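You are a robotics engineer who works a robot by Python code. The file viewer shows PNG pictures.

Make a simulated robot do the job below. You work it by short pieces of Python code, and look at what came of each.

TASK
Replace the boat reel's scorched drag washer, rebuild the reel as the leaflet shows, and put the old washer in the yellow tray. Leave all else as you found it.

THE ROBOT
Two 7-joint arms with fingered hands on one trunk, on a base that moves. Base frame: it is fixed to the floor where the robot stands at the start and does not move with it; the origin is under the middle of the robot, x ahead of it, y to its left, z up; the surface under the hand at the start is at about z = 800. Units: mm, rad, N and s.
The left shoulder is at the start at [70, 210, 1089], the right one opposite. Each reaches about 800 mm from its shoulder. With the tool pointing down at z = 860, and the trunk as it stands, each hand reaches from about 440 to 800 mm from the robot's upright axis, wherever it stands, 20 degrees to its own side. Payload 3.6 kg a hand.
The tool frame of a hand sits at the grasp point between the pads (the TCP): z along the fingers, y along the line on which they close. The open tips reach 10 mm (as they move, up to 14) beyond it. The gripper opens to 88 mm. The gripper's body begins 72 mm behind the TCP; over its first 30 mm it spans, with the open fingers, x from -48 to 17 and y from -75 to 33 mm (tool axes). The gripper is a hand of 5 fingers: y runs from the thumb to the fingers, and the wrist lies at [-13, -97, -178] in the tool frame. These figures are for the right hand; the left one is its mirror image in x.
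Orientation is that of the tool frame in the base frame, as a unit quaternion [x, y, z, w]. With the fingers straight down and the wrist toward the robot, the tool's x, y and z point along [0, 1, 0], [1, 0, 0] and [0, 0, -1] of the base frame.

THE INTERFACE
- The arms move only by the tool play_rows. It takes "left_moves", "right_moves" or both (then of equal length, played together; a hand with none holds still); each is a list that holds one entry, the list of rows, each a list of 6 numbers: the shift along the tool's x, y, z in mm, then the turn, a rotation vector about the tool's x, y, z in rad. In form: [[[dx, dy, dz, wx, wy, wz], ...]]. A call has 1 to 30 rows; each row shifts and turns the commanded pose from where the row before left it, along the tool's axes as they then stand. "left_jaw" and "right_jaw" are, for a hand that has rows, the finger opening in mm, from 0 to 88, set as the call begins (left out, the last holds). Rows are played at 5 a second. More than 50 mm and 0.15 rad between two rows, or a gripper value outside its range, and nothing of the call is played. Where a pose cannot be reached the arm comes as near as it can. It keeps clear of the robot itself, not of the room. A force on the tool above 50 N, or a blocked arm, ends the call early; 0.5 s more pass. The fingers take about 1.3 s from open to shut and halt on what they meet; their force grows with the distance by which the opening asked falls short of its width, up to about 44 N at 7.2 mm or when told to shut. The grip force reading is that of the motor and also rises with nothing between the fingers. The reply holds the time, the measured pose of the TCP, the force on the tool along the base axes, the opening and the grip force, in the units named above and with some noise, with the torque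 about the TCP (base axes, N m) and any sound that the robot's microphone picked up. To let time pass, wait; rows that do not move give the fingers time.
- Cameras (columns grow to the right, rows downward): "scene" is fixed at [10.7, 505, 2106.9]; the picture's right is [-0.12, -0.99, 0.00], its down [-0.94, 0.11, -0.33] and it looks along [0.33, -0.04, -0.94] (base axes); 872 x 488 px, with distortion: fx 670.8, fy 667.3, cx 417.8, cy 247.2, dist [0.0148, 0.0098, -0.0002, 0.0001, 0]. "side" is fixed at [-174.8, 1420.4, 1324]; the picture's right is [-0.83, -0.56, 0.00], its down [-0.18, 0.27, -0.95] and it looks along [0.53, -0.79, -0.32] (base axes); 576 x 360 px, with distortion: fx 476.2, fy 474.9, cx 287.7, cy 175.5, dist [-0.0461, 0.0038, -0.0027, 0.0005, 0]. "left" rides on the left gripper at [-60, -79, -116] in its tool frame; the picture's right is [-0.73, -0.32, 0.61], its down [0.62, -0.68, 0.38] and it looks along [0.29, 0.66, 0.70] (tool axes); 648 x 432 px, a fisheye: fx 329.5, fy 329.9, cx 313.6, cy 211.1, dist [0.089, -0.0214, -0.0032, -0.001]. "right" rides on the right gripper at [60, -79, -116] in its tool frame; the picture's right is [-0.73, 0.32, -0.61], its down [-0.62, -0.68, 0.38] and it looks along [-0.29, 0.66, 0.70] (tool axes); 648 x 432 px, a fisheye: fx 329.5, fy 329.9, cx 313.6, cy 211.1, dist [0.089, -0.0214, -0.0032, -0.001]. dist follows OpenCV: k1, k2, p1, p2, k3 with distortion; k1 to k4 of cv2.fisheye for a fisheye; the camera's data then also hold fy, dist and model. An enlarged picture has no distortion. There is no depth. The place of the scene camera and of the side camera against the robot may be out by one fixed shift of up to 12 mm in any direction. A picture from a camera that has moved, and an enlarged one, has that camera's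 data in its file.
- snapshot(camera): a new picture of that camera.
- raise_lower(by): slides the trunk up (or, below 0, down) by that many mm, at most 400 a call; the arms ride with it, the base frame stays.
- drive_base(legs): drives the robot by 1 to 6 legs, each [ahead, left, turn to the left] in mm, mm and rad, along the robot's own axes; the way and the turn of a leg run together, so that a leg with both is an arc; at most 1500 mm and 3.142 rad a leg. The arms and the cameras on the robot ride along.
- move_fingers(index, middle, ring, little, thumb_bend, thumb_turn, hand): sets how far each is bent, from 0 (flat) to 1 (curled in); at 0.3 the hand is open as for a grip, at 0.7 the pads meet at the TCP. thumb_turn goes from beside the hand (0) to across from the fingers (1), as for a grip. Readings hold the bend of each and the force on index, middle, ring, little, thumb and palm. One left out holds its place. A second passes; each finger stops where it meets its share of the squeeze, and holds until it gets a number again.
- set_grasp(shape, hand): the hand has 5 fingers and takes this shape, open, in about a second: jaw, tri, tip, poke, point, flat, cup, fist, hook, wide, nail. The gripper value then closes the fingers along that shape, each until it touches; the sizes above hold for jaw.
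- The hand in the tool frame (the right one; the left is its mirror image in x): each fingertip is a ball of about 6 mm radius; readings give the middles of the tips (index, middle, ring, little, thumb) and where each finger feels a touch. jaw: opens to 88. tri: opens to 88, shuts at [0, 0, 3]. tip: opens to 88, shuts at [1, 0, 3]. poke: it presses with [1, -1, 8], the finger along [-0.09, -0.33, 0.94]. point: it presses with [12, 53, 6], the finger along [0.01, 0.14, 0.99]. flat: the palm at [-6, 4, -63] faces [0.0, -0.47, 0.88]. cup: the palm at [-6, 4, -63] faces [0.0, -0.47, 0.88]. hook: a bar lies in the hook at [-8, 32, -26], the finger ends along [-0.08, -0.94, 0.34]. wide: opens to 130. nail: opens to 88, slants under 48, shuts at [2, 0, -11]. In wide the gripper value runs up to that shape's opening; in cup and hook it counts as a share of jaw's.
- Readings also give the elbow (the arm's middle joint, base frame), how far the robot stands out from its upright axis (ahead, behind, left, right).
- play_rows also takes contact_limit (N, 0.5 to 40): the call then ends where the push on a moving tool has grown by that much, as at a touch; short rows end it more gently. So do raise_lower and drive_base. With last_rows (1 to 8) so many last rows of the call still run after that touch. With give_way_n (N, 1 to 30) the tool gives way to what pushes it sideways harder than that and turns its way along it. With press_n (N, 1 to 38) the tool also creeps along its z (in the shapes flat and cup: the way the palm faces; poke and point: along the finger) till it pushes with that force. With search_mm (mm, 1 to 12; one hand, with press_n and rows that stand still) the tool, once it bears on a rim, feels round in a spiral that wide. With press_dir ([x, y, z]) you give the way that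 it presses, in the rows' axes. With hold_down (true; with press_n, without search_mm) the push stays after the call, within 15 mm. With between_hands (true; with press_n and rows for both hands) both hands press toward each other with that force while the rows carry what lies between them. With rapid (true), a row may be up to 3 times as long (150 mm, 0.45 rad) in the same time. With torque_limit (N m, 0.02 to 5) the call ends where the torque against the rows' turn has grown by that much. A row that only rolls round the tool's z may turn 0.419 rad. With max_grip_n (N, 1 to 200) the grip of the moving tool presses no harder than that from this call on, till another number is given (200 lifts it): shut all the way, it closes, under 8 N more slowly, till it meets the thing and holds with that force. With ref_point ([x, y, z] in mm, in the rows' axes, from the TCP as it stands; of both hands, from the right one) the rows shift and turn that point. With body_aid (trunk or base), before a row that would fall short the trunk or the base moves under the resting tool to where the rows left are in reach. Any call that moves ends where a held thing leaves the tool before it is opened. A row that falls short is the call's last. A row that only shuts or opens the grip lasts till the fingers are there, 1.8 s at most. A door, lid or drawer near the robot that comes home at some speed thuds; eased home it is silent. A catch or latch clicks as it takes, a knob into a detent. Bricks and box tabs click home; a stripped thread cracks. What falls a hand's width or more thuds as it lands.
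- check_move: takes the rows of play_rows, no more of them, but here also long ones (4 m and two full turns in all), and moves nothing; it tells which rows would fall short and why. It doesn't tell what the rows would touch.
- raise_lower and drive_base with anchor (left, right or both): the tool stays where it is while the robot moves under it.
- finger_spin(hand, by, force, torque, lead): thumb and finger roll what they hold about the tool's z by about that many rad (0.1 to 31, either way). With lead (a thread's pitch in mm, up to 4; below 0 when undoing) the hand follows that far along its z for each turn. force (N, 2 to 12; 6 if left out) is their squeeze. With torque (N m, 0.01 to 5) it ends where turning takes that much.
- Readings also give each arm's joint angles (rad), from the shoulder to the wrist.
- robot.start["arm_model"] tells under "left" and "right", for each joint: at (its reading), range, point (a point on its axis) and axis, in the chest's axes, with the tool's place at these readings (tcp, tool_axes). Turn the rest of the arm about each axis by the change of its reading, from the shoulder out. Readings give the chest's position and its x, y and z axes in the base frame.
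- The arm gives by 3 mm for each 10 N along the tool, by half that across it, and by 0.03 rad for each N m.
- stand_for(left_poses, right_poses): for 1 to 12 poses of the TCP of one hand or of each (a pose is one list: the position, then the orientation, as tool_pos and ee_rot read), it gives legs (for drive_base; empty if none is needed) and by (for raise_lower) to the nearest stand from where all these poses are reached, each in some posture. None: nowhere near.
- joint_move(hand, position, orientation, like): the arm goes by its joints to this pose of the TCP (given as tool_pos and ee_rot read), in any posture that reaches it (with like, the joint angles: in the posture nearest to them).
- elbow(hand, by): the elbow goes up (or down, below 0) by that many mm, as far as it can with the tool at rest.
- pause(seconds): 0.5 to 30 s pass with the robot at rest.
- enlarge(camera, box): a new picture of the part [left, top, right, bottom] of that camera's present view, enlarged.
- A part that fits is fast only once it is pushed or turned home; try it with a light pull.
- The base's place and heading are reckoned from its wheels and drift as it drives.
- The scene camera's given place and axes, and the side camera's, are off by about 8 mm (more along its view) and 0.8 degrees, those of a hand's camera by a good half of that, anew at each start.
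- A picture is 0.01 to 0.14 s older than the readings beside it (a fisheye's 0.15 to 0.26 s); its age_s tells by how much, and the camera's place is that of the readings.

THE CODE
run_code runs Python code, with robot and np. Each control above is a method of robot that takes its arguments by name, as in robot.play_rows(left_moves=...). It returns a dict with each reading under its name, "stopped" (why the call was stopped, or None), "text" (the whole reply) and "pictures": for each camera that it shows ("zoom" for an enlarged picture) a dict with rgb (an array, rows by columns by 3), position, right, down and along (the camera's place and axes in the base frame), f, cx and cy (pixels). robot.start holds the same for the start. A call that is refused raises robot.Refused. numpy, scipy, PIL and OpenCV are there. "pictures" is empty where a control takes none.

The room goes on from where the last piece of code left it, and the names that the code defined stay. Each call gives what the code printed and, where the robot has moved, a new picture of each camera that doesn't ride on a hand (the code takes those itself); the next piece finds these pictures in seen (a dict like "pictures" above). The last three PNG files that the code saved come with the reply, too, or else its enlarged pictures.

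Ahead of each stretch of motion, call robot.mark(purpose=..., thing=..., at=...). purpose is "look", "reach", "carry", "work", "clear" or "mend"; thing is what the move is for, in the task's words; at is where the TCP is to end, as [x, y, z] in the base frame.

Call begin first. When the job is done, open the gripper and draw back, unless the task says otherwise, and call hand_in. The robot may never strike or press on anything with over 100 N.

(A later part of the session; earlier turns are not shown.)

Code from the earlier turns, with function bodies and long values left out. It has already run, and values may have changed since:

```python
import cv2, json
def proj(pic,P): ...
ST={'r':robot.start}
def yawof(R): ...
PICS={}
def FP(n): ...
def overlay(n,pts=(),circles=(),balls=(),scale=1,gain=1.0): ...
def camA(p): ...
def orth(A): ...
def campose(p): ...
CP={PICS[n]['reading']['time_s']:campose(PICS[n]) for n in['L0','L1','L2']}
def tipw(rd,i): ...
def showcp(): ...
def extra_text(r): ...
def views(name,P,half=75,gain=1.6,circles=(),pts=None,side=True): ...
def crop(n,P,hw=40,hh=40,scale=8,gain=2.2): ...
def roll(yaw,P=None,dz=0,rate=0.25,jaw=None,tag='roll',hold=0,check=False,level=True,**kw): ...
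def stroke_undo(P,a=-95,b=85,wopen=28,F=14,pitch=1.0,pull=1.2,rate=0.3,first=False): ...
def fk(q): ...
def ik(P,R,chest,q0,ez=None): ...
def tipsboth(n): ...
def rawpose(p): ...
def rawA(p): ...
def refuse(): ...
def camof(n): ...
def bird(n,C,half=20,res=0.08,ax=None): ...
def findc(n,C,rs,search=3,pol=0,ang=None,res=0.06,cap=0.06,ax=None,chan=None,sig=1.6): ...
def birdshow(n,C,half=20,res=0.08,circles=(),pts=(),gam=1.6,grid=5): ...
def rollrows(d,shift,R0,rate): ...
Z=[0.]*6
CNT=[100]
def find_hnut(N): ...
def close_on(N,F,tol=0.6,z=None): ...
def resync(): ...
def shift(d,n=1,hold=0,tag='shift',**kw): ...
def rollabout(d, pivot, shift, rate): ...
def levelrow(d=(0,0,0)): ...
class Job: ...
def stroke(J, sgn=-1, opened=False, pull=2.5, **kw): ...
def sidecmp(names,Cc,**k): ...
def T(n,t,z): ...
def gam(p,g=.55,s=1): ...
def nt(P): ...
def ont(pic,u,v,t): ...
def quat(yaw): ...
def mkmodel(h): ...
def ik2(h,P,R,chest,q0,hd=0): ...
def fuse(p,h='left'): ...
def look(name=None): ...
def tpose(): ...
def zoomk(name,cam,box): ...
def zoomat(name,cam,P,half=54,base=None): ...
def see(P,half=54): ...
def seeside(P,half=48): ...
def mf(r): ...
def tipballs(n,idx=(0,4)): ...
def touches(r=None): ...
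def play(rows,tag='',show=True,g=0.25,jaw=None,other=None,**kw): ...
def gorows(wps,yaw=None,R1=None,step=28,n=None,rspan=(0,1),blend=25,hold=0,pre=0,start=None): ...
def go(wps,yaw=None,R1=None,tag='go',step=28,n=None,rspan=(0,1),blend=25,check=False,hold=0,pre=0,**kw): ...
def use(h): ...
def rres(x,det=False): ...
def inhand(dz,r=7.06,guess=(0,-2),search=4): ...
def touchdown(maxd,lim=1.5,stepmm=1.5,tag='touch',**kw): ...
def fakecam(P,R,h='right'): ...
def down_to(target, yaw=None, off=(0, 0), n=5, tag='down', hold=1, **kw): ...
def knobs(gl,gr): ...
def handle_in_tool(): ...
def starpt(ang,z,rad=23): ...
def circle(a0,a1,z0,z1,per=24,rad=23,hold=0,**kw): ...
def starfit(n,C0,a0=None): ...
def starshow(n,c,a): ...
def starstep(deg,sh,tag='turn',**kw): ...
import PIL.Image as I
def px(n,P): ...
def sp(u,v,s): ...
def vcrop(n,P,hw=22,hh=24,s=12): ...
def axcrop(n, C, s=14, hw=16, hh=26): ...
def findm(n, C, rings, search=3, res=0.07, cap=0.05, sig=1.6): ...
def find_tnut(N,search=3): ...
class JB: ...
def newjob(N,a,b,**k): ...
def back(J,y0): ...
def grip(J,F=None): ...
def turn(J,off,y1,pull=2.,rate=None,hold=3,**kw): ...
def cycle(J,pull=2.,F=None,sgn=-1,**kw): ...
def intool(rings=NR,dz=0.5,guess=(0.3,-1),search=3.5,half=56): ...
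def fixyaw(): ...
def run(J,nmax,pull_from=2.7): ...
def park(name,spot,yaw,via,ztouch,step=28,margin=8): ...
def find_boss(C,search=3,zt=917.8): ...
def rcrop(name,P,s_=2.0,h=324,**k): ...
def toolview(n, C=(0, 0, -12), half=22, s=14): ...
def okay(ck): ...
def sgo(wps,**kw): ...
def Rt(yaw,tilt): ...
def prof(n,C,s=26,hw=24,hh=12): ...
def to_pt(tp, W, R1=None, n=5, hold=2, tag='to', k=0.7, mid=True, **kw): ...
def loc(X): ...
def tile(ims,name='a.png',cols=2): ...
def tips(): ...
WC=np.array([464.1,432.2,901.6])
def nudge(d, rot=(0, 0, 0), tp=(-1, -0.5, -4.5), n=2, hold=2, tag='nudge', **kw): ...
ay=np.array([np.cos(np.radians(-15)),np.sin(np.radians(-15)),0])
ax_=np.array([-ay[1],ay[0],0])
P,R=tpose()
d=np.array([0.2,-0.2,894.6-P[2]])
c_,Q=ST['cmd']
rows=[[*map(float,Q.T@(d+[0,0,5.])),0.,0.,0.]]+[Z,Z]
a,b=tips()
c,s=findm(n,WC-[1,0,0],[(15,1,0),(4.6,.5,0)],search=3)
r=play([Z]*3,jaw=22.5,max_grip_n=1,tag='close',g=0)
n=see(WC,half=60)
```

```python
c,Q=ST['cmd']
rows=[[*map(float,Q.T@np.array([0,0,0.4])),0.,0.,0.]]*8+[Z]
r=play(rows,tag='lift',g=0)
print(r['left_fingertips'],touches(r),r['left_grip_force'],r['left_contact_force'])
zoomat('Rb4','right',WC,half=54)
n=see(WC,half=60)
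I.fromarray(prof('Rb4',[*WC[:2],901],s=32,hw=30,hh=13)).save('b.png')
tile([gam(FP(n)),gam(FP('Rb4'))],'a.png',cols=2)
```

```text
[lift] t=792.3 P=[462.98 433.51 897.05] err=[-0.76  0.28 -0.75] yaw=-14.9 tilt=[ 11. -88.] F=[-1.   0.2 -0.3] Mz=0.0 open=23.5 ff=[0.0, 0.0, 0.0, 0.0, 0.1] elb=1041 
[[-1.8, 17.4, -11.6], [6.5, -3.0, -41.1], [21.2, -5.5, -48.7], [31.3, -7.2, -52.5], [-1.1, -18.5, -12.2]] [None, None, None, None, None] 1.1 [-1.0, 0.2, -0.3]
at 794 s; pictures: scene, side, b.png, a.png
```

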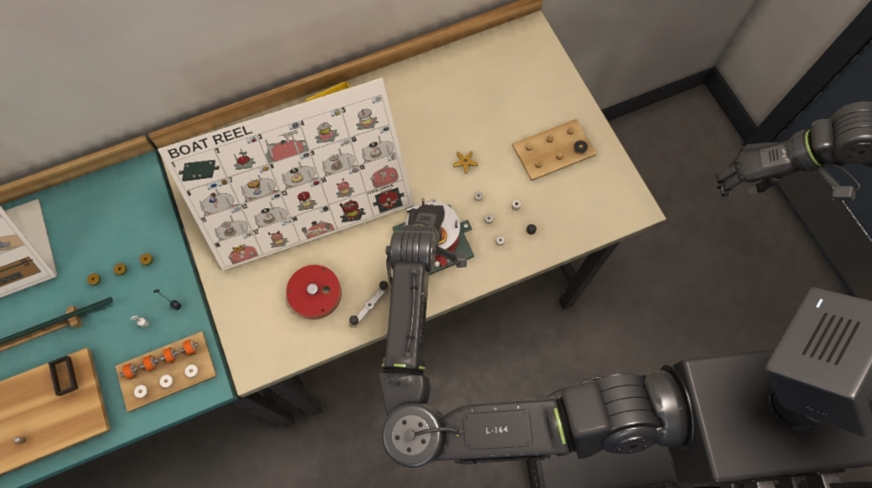

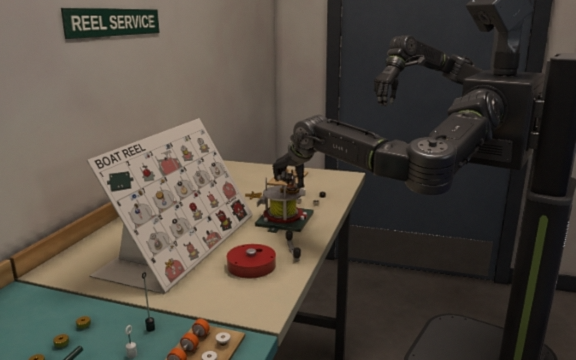

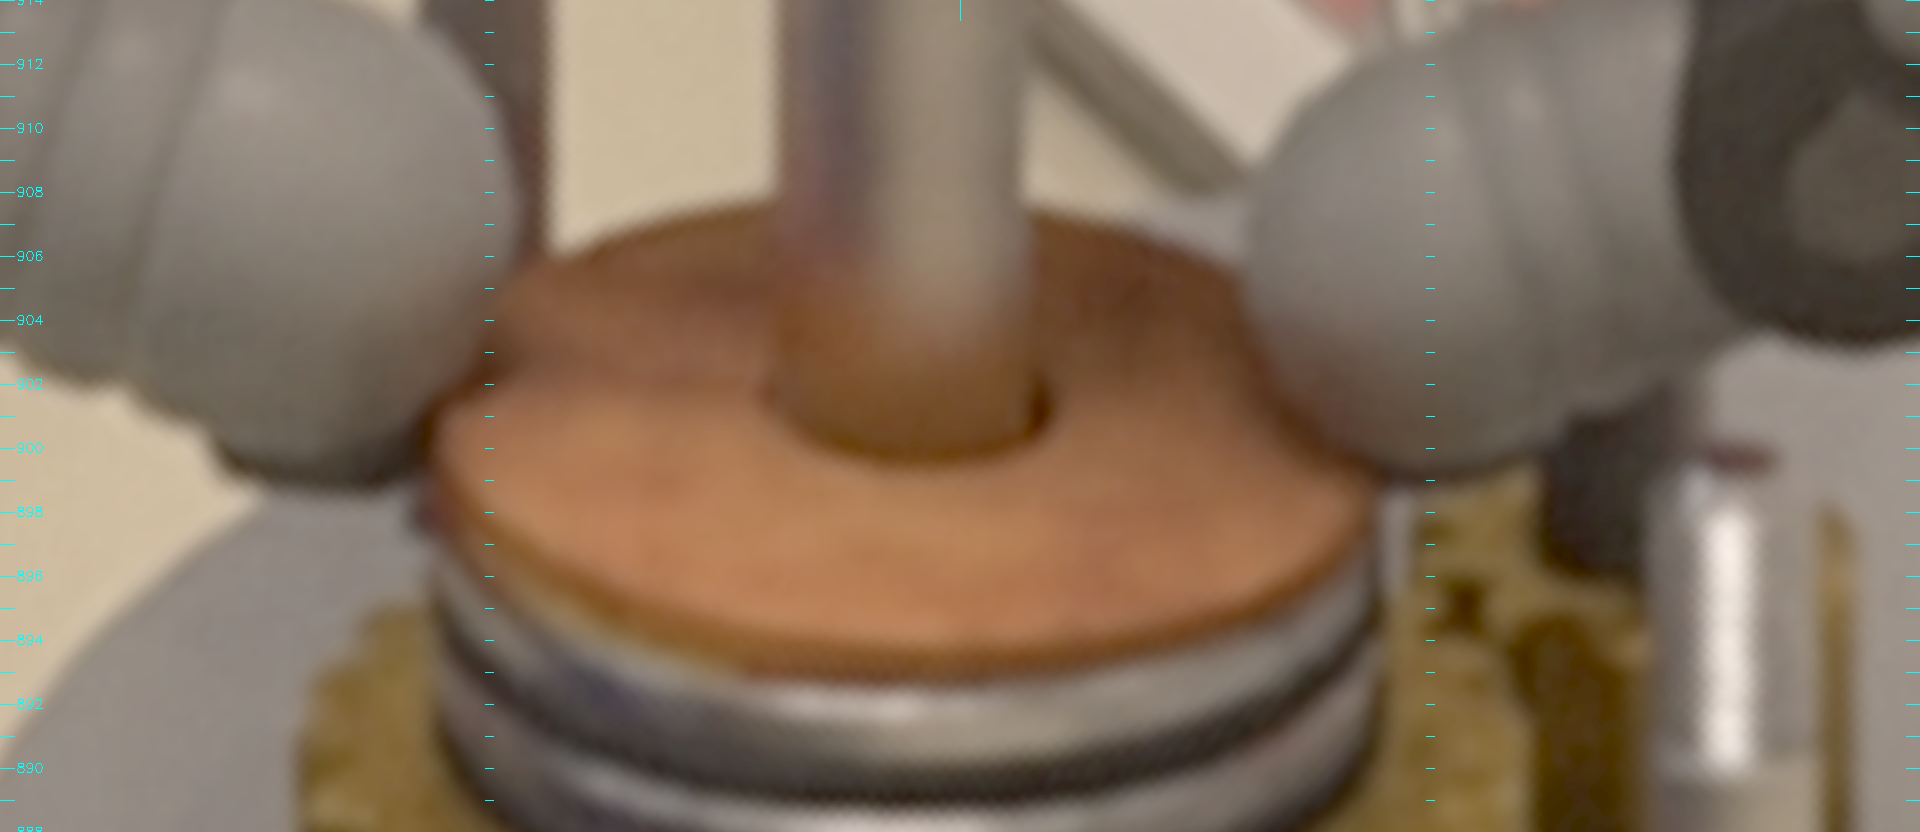

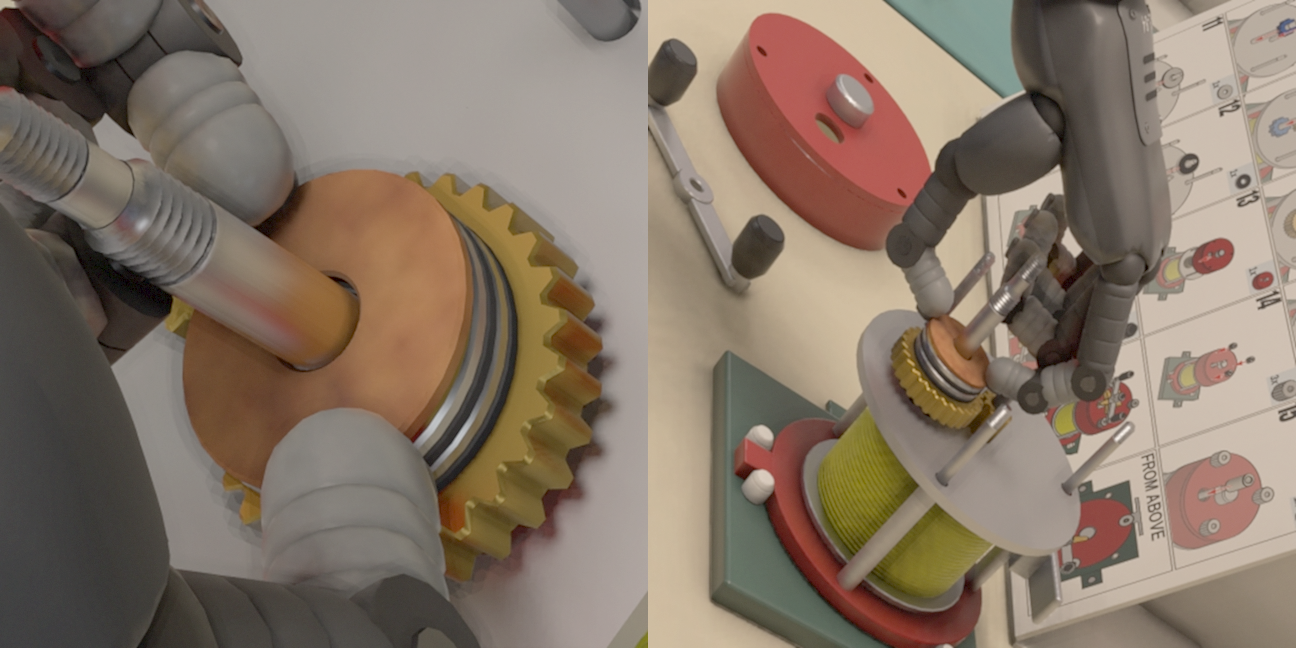

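```python
names=[k for k in PICS if k[0]=='L'][-14:]
for k in names: print(k,PICS[k]['reading']['time_s'],PICS[k]['rgb'].shape,PICS[k]['f'])
def tcrop(n,C,half=9,s=40):
    p=PICS[n];P,R=CP[p['reading']['time_s']];q=FP(n);g=P+R@np.array(C,float)
    d=g-q['position'];d/=np.linalg.norm(d);e1=np.cross(d,-R[:,2]);e1/=np.linalg.norm(e1);e2=np.cross(e1,d)
    a,b_=np.meshgrid(np.arange(-half,half,1/s),np.arange(half,-half,-1/s))
    uv=proj(q,g+a.reshape(-1,1)*e1+b_.reshape(-1,1)*e2).astype(np.float32).reshape(*a.shape,2)
    im=gam(cv2.remap(np.asarray(q['rgb']),uv[...,0],uv[...,1],cv2.INTER_CUBIC)).copy();m=half*s
    cv2.drawMarker(im,(m,m),(0,255,255),cv2.MARKER_CROSS,15,1);cv2.circle(im,(m,m),6*s,(0,255,0),1)
    print(n,'e1',np.round(R.T@e1,2),'e2',np.round(R.T@e2,2),'d',np.round(R.T@d,2))
    return im
k=[x for x in names if abs(PICS[x]['reading']['time_s']-775.1)<.5][-1]
nn_=see(tips()[0]-[0,0,3],half=54)
tile([tcrop(k,[-0.5,20,-10.8],half=11,s=40),tcrop('Ra4',[-0.5,20,-10.8],half=11,s=40),tcrop(nn_,[-1.8,17.4,-10.8],half=11,s=40),tcrop('Ra4',[-0.8,-20.6,-12],half=11,s=40)],'a.png',cols=2)
```

```text
L338 764.0 (648, 648, 3) 1247.1
L339 765.6 (648, 648, 3) 1698.4
L340 767.6 (648, 648, 3) 1728.7
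L341 772.3 (648, 648, 3) 1368.3
L342 775.1 (648, 648, 3) 1449.0
L343 776.3 (648, 648, 3) 1712.4
L344 777.8 (648, 648, 3) 1710.4
L345 779.9 (648, 648, 3) 1714.4
L346 781.4 (648, 648, 3) 1714.4
L347 783.4 (648, 648, 3) 1712.4
L348 784.8 (648, 648, 3) 1712.4
L349 788.9 (648, 648, 3) 1712.4
L350 790.4 (648, 648, 3) 1710.4
L351 792.3 (648, 648, 3) 1712.4
L342 e1 [-0.86  0.51  0.  ] e2 [ 0.35  0.58 -0.74] d [0.38 0.63 0.68]
Ra4 e1 [ 0.03  1.   -0.  ] e2 [ 0.32 -0.01 -0.95] d [ 0.95 -0.03  0.32]
L352 e1 [-0.86  0.51 -0.  ] e2 [ 0.35  0.59 -0.73] d [0.37 0.63 0.69]
Ra4 e1 [ 0.09  1.   -0.  ] e2 [ 0.31 -0.03 -0.95] d [ 0.94 -0.09  0.32]
at 798 s; pictures: a.png
```

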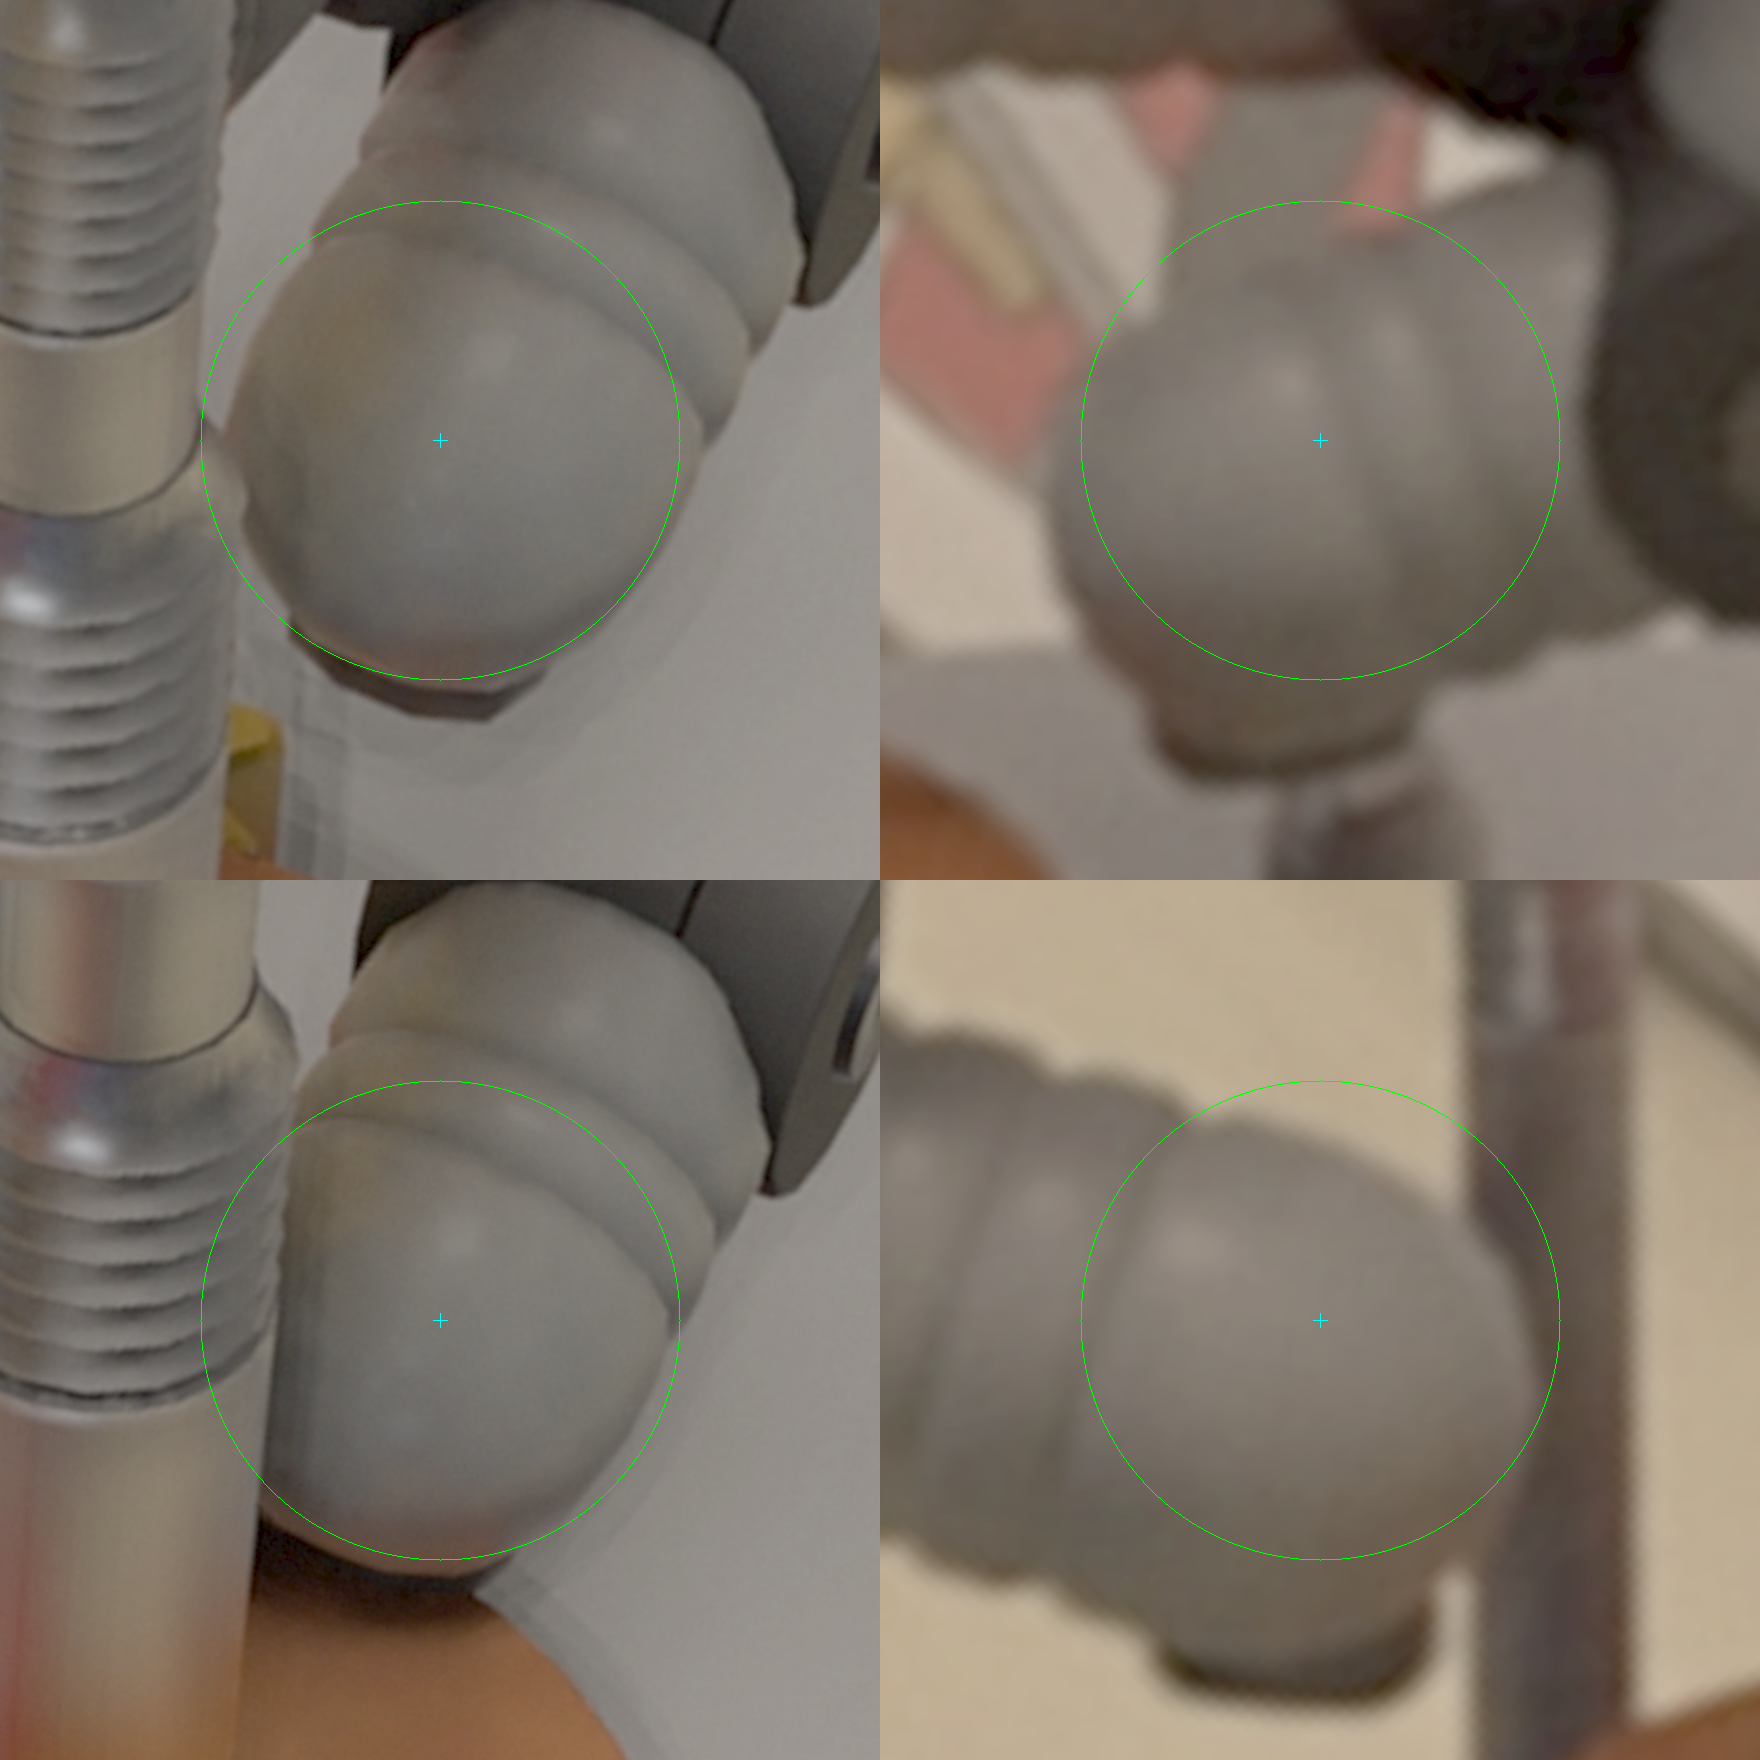

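```python
robot.mark(purpose='mend',thing='scorched drag washer',at=[464.,432.7,893.])
resync()
r=nudge(1.0*ay-0.5*ax_+[0,0,-2.6],rot=(0.06,0,0),tp=(-1,-19,-11.5),n=3,hold=2,g=0,jaw=30)
a,b=tips();print(r['left_fingertips'],a,b,(a+b)/2)
def pv(tag,zc=901,hh=13):
    CNT[0]+=1;rn='R%d'%CNT[0];zoomat(rn,'right',[*WC[:2],zc],half=54)
    n=see([*WC[:2],zc],half=60)
    I.fromarray(prof(rn,[*WC[:2],zc],s=28,hw=30,hh=hh)).save('b.png')
    tile([gam(FP(n)),gam(FP(rn))],'a.png',cols=2);return n,rn
n,rn=pv('')
c,s=findm(n,WC-[1,0,0],[(15,1,0),(4.6,.5,0)],search=3);print(c,s,loc(c))
```

```text
[nudge] t=799.6 P=[463.4  432.69 893.14] err=[ 0.28 -0.17 -0.17] yaw=-14.9 tilt=[-44. -75.] F=[-0.06 -0.06 -0.24] Mz=-0.03 open=29.4 ff=[0.0, 0.1, 0.0, 0.1, 0.0] elb=1062 
[[-0.9, 21.1, -9.7], [7.3, -3.0, -39.7], [20.8, -6.1, -46.2], [30.7, -7.3, -52.2], [-1.3, -22.1, -10.9]] [483.98 427.12 902.4 ] [442.2  437.96 904.61] [463.09 432.54 903.51]
[462.82 433.07 901.6 ] 0.7 [-0.49 -0.86 -8.43]
at 800 s; pictures: scene, side, b.png, a.png
```

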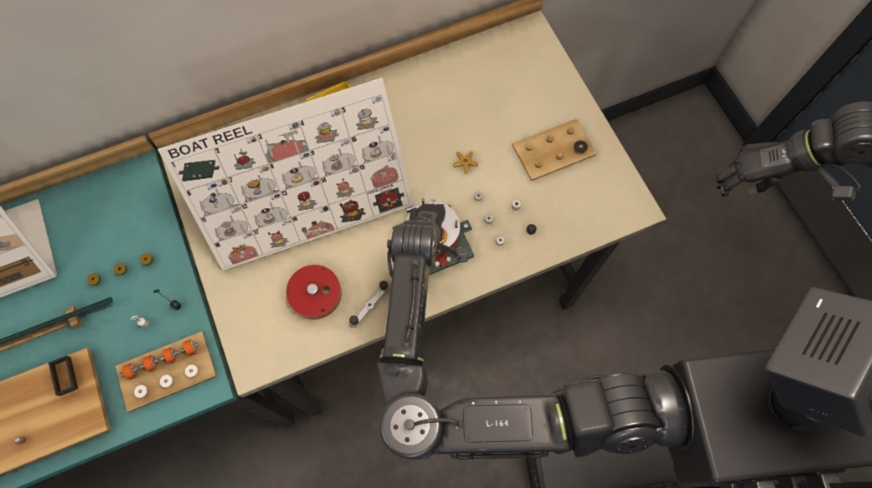

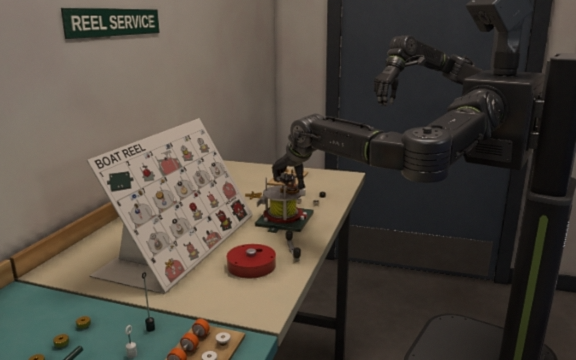

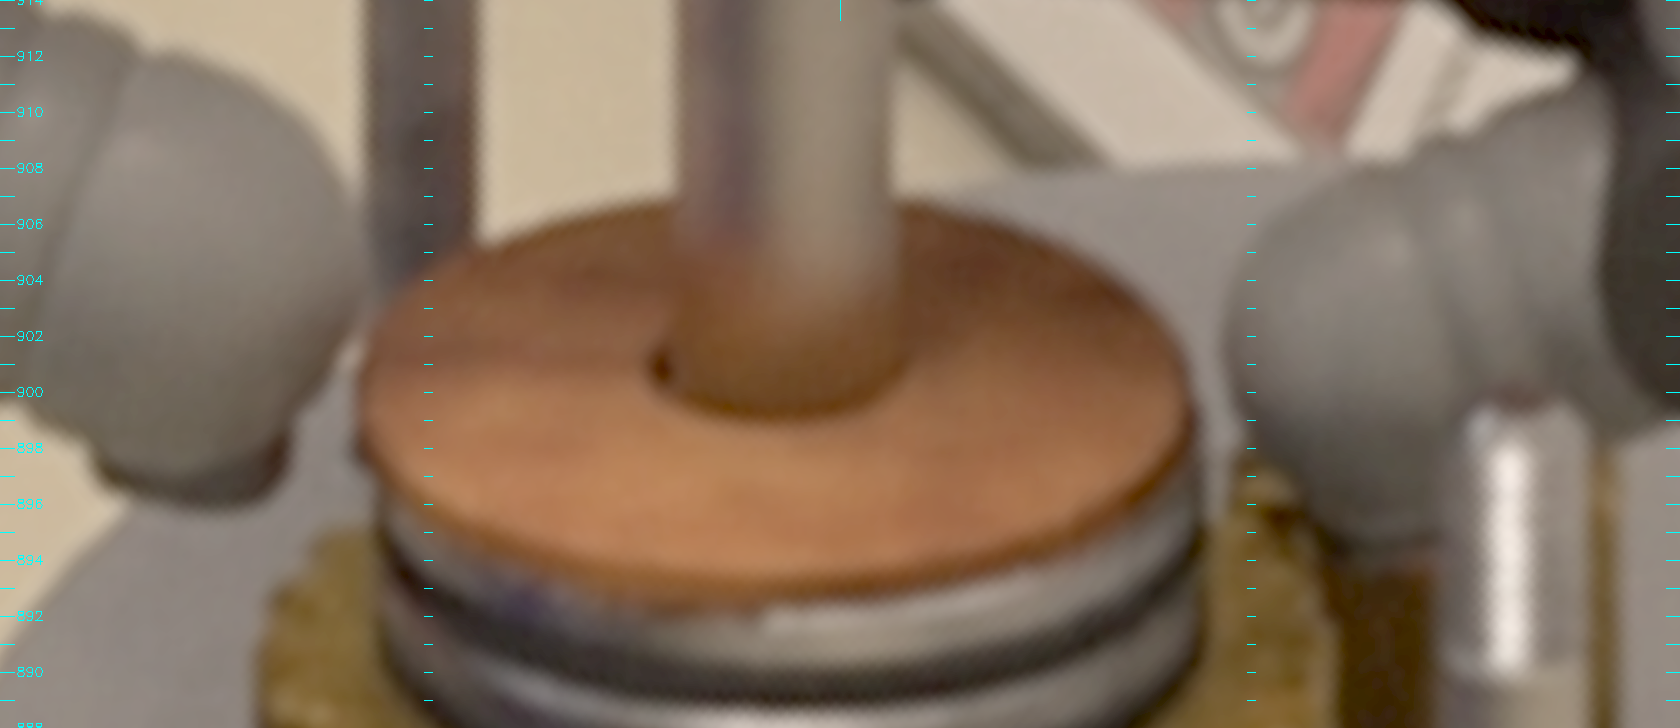

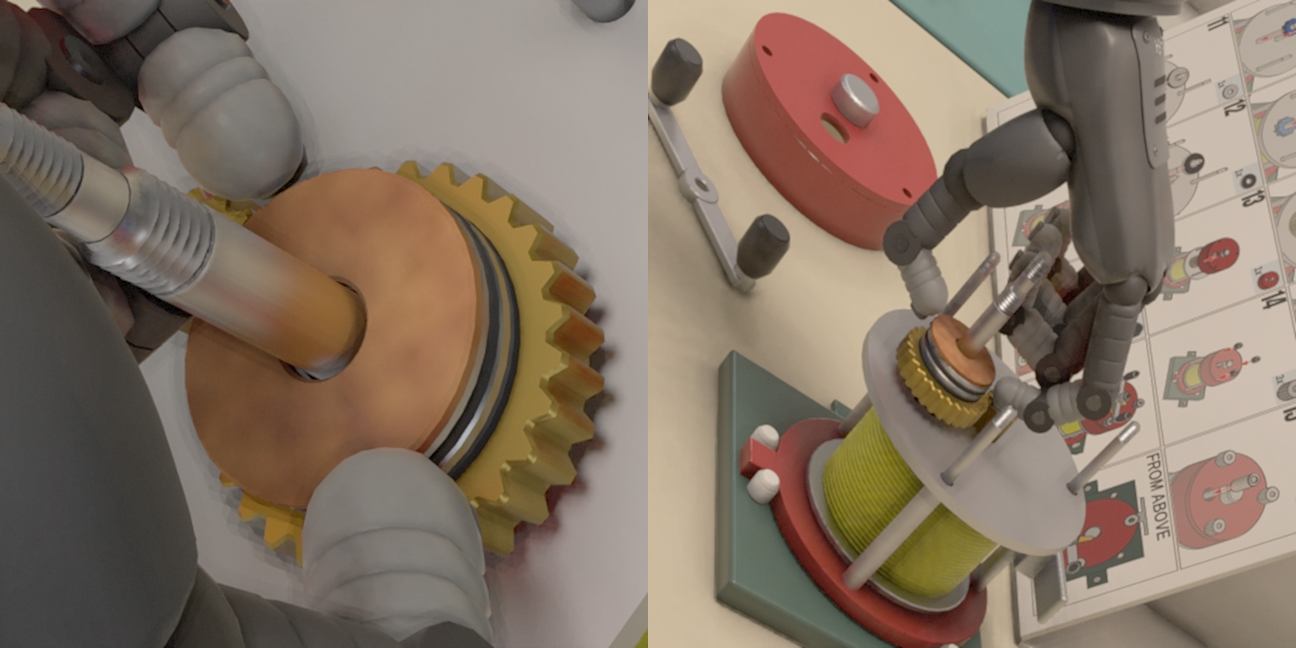

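```python
robot.mark(purpose='work',thing='scorched drag washer',at=[463.4,432.7,896.])
c,Q=ST['cmd']
rows=[Z,Z]+[[*map(float,Q.T@np.array([0,0,0.4])),0.,0.,0.]]*6+[Z]
r=play(rows,jaw=20.5,max_grip_n=3,tag='close+lift',g=0)
print(r['left_fingertips'],touches(r),r['left_grip_force'],r['left_contact_force'])
n,rn=pv('')
```

```text
[close+lift] t=802.5 P=[462.93 432.6  896.5 ] err=[-0.19 -0.26  0.78] yaw=-14.9 tilt=[-41. -76.] F=[-0.5 -0.6  0.9] Mz=0.02 open=22.1 ff=[0.0, 0.2, 0.0, 0.0, 0.0] elb=1065 
[[-1.8, 17.7, -11.5], [6.7, -3.3, -42.0], [21.1, -6.1, -47.9], [31.8, -7.2, -52.5], [-0.8, -17.8, -10.5]] [None, None, None, None, None] 2.7 [-0.5, -0.6, 0.9]
at 803 s; pictures: scene, side, b.png, a.png
```

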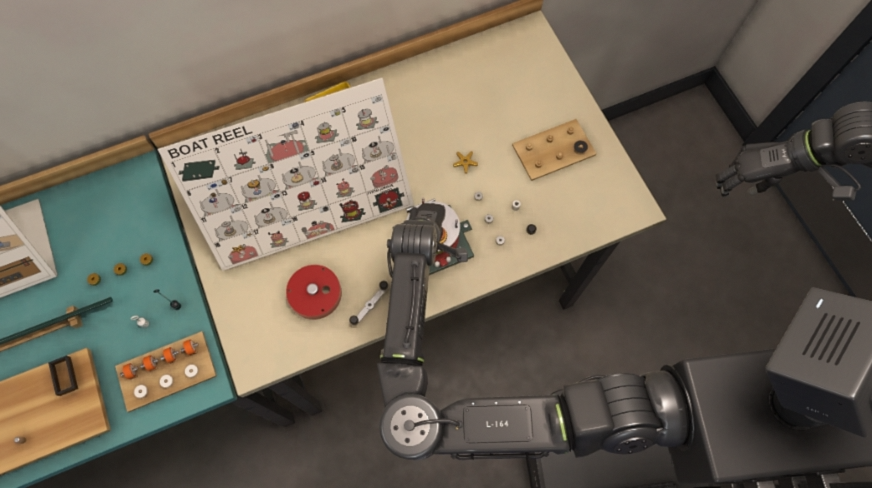

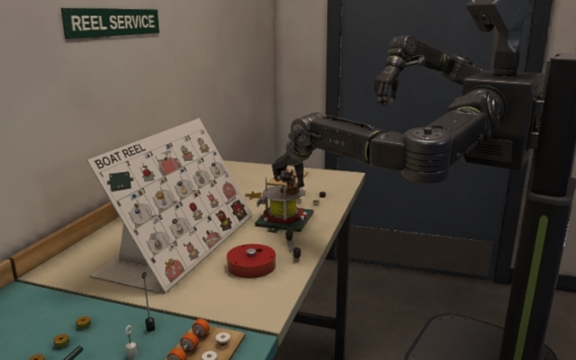

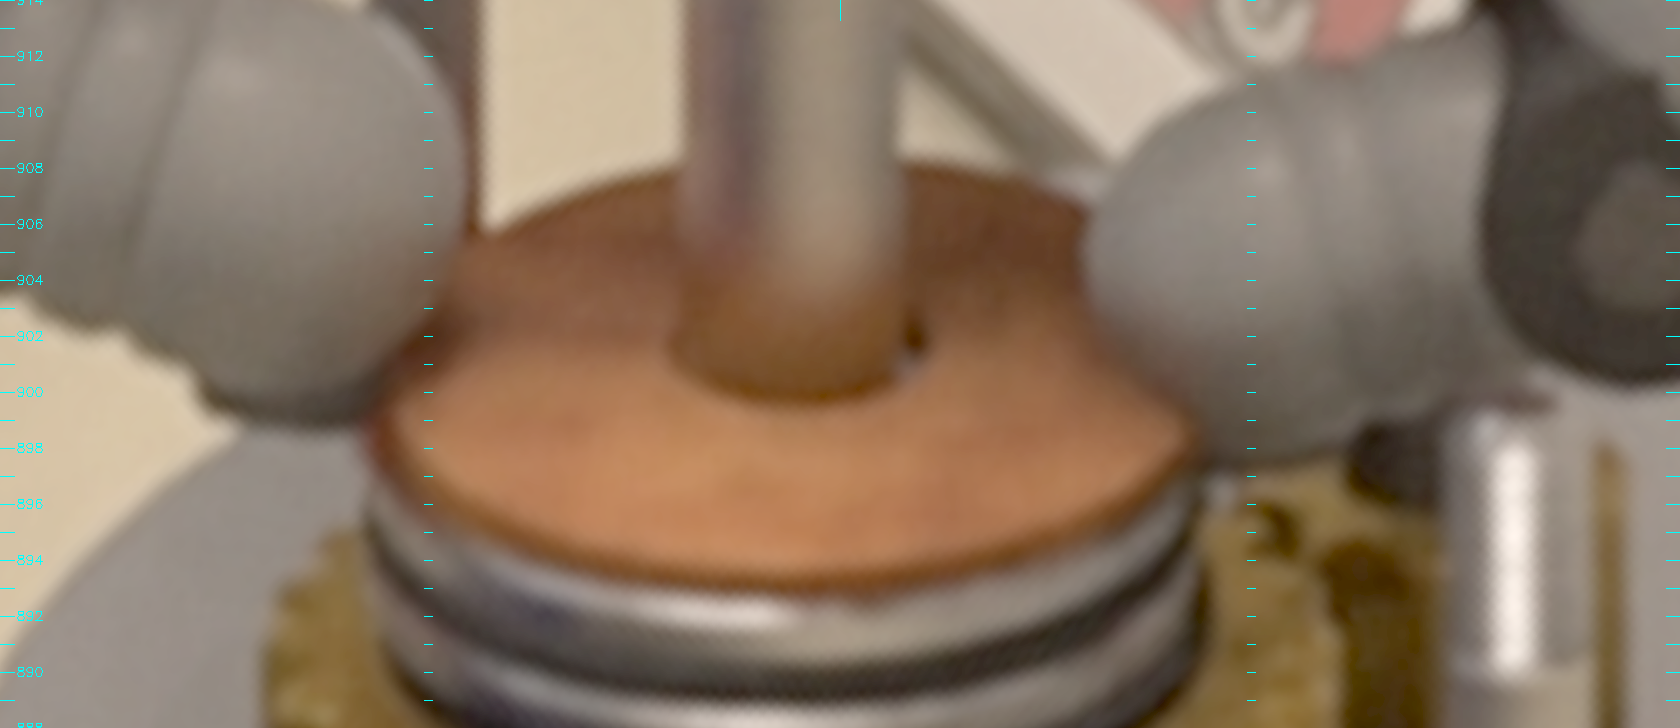

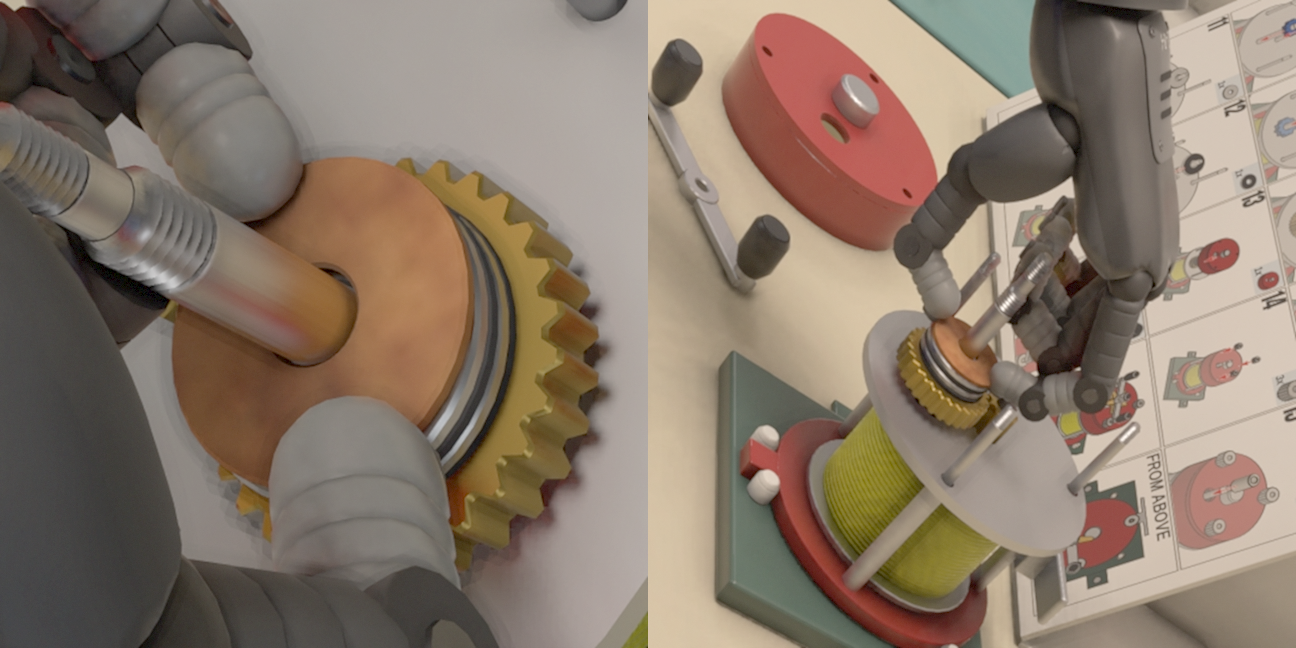

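```python
c,Q=ST['cmd']
rows=[[*map(float,Q.T@np.array([0,0,0.6])),0.,0.,0.]]*6+[Z]
r=play(rows,tag='lift',g=0)
print(r['left_fingertips'],touches(r),r['left_grip_force'],r['left_contact_force'])
n,rn=pv('',903)
```

```text
[lift] t=804.4 P=[464.65 430.95 899.3 ] err=[ 1.53 -1.91 -0.01] yaw=-14.9 tilt=[-43. -77.] F=[ 0.3 -0.1  0.1] Mz=-0.01 open=21.3 ff=[0.1, 0.2, 0.0, 0.0, 0.0] elb=1065 ['stopped in row 7 (left hand): the held thing left the tool; the commanded pose is now the measured one']
[[-1.8, 15.6, -11.3], [7.5, -2.9, -38.8], [20.7, -6.4, -45.7], [32.1, -7.6, -52.0], [-2.1, -17.1, -12.3]] [None, None, None, None, None] 0.1 [0.3, -0.1, 0.1]
at 804 s; pictures: scene, side, b.png, a.png
```

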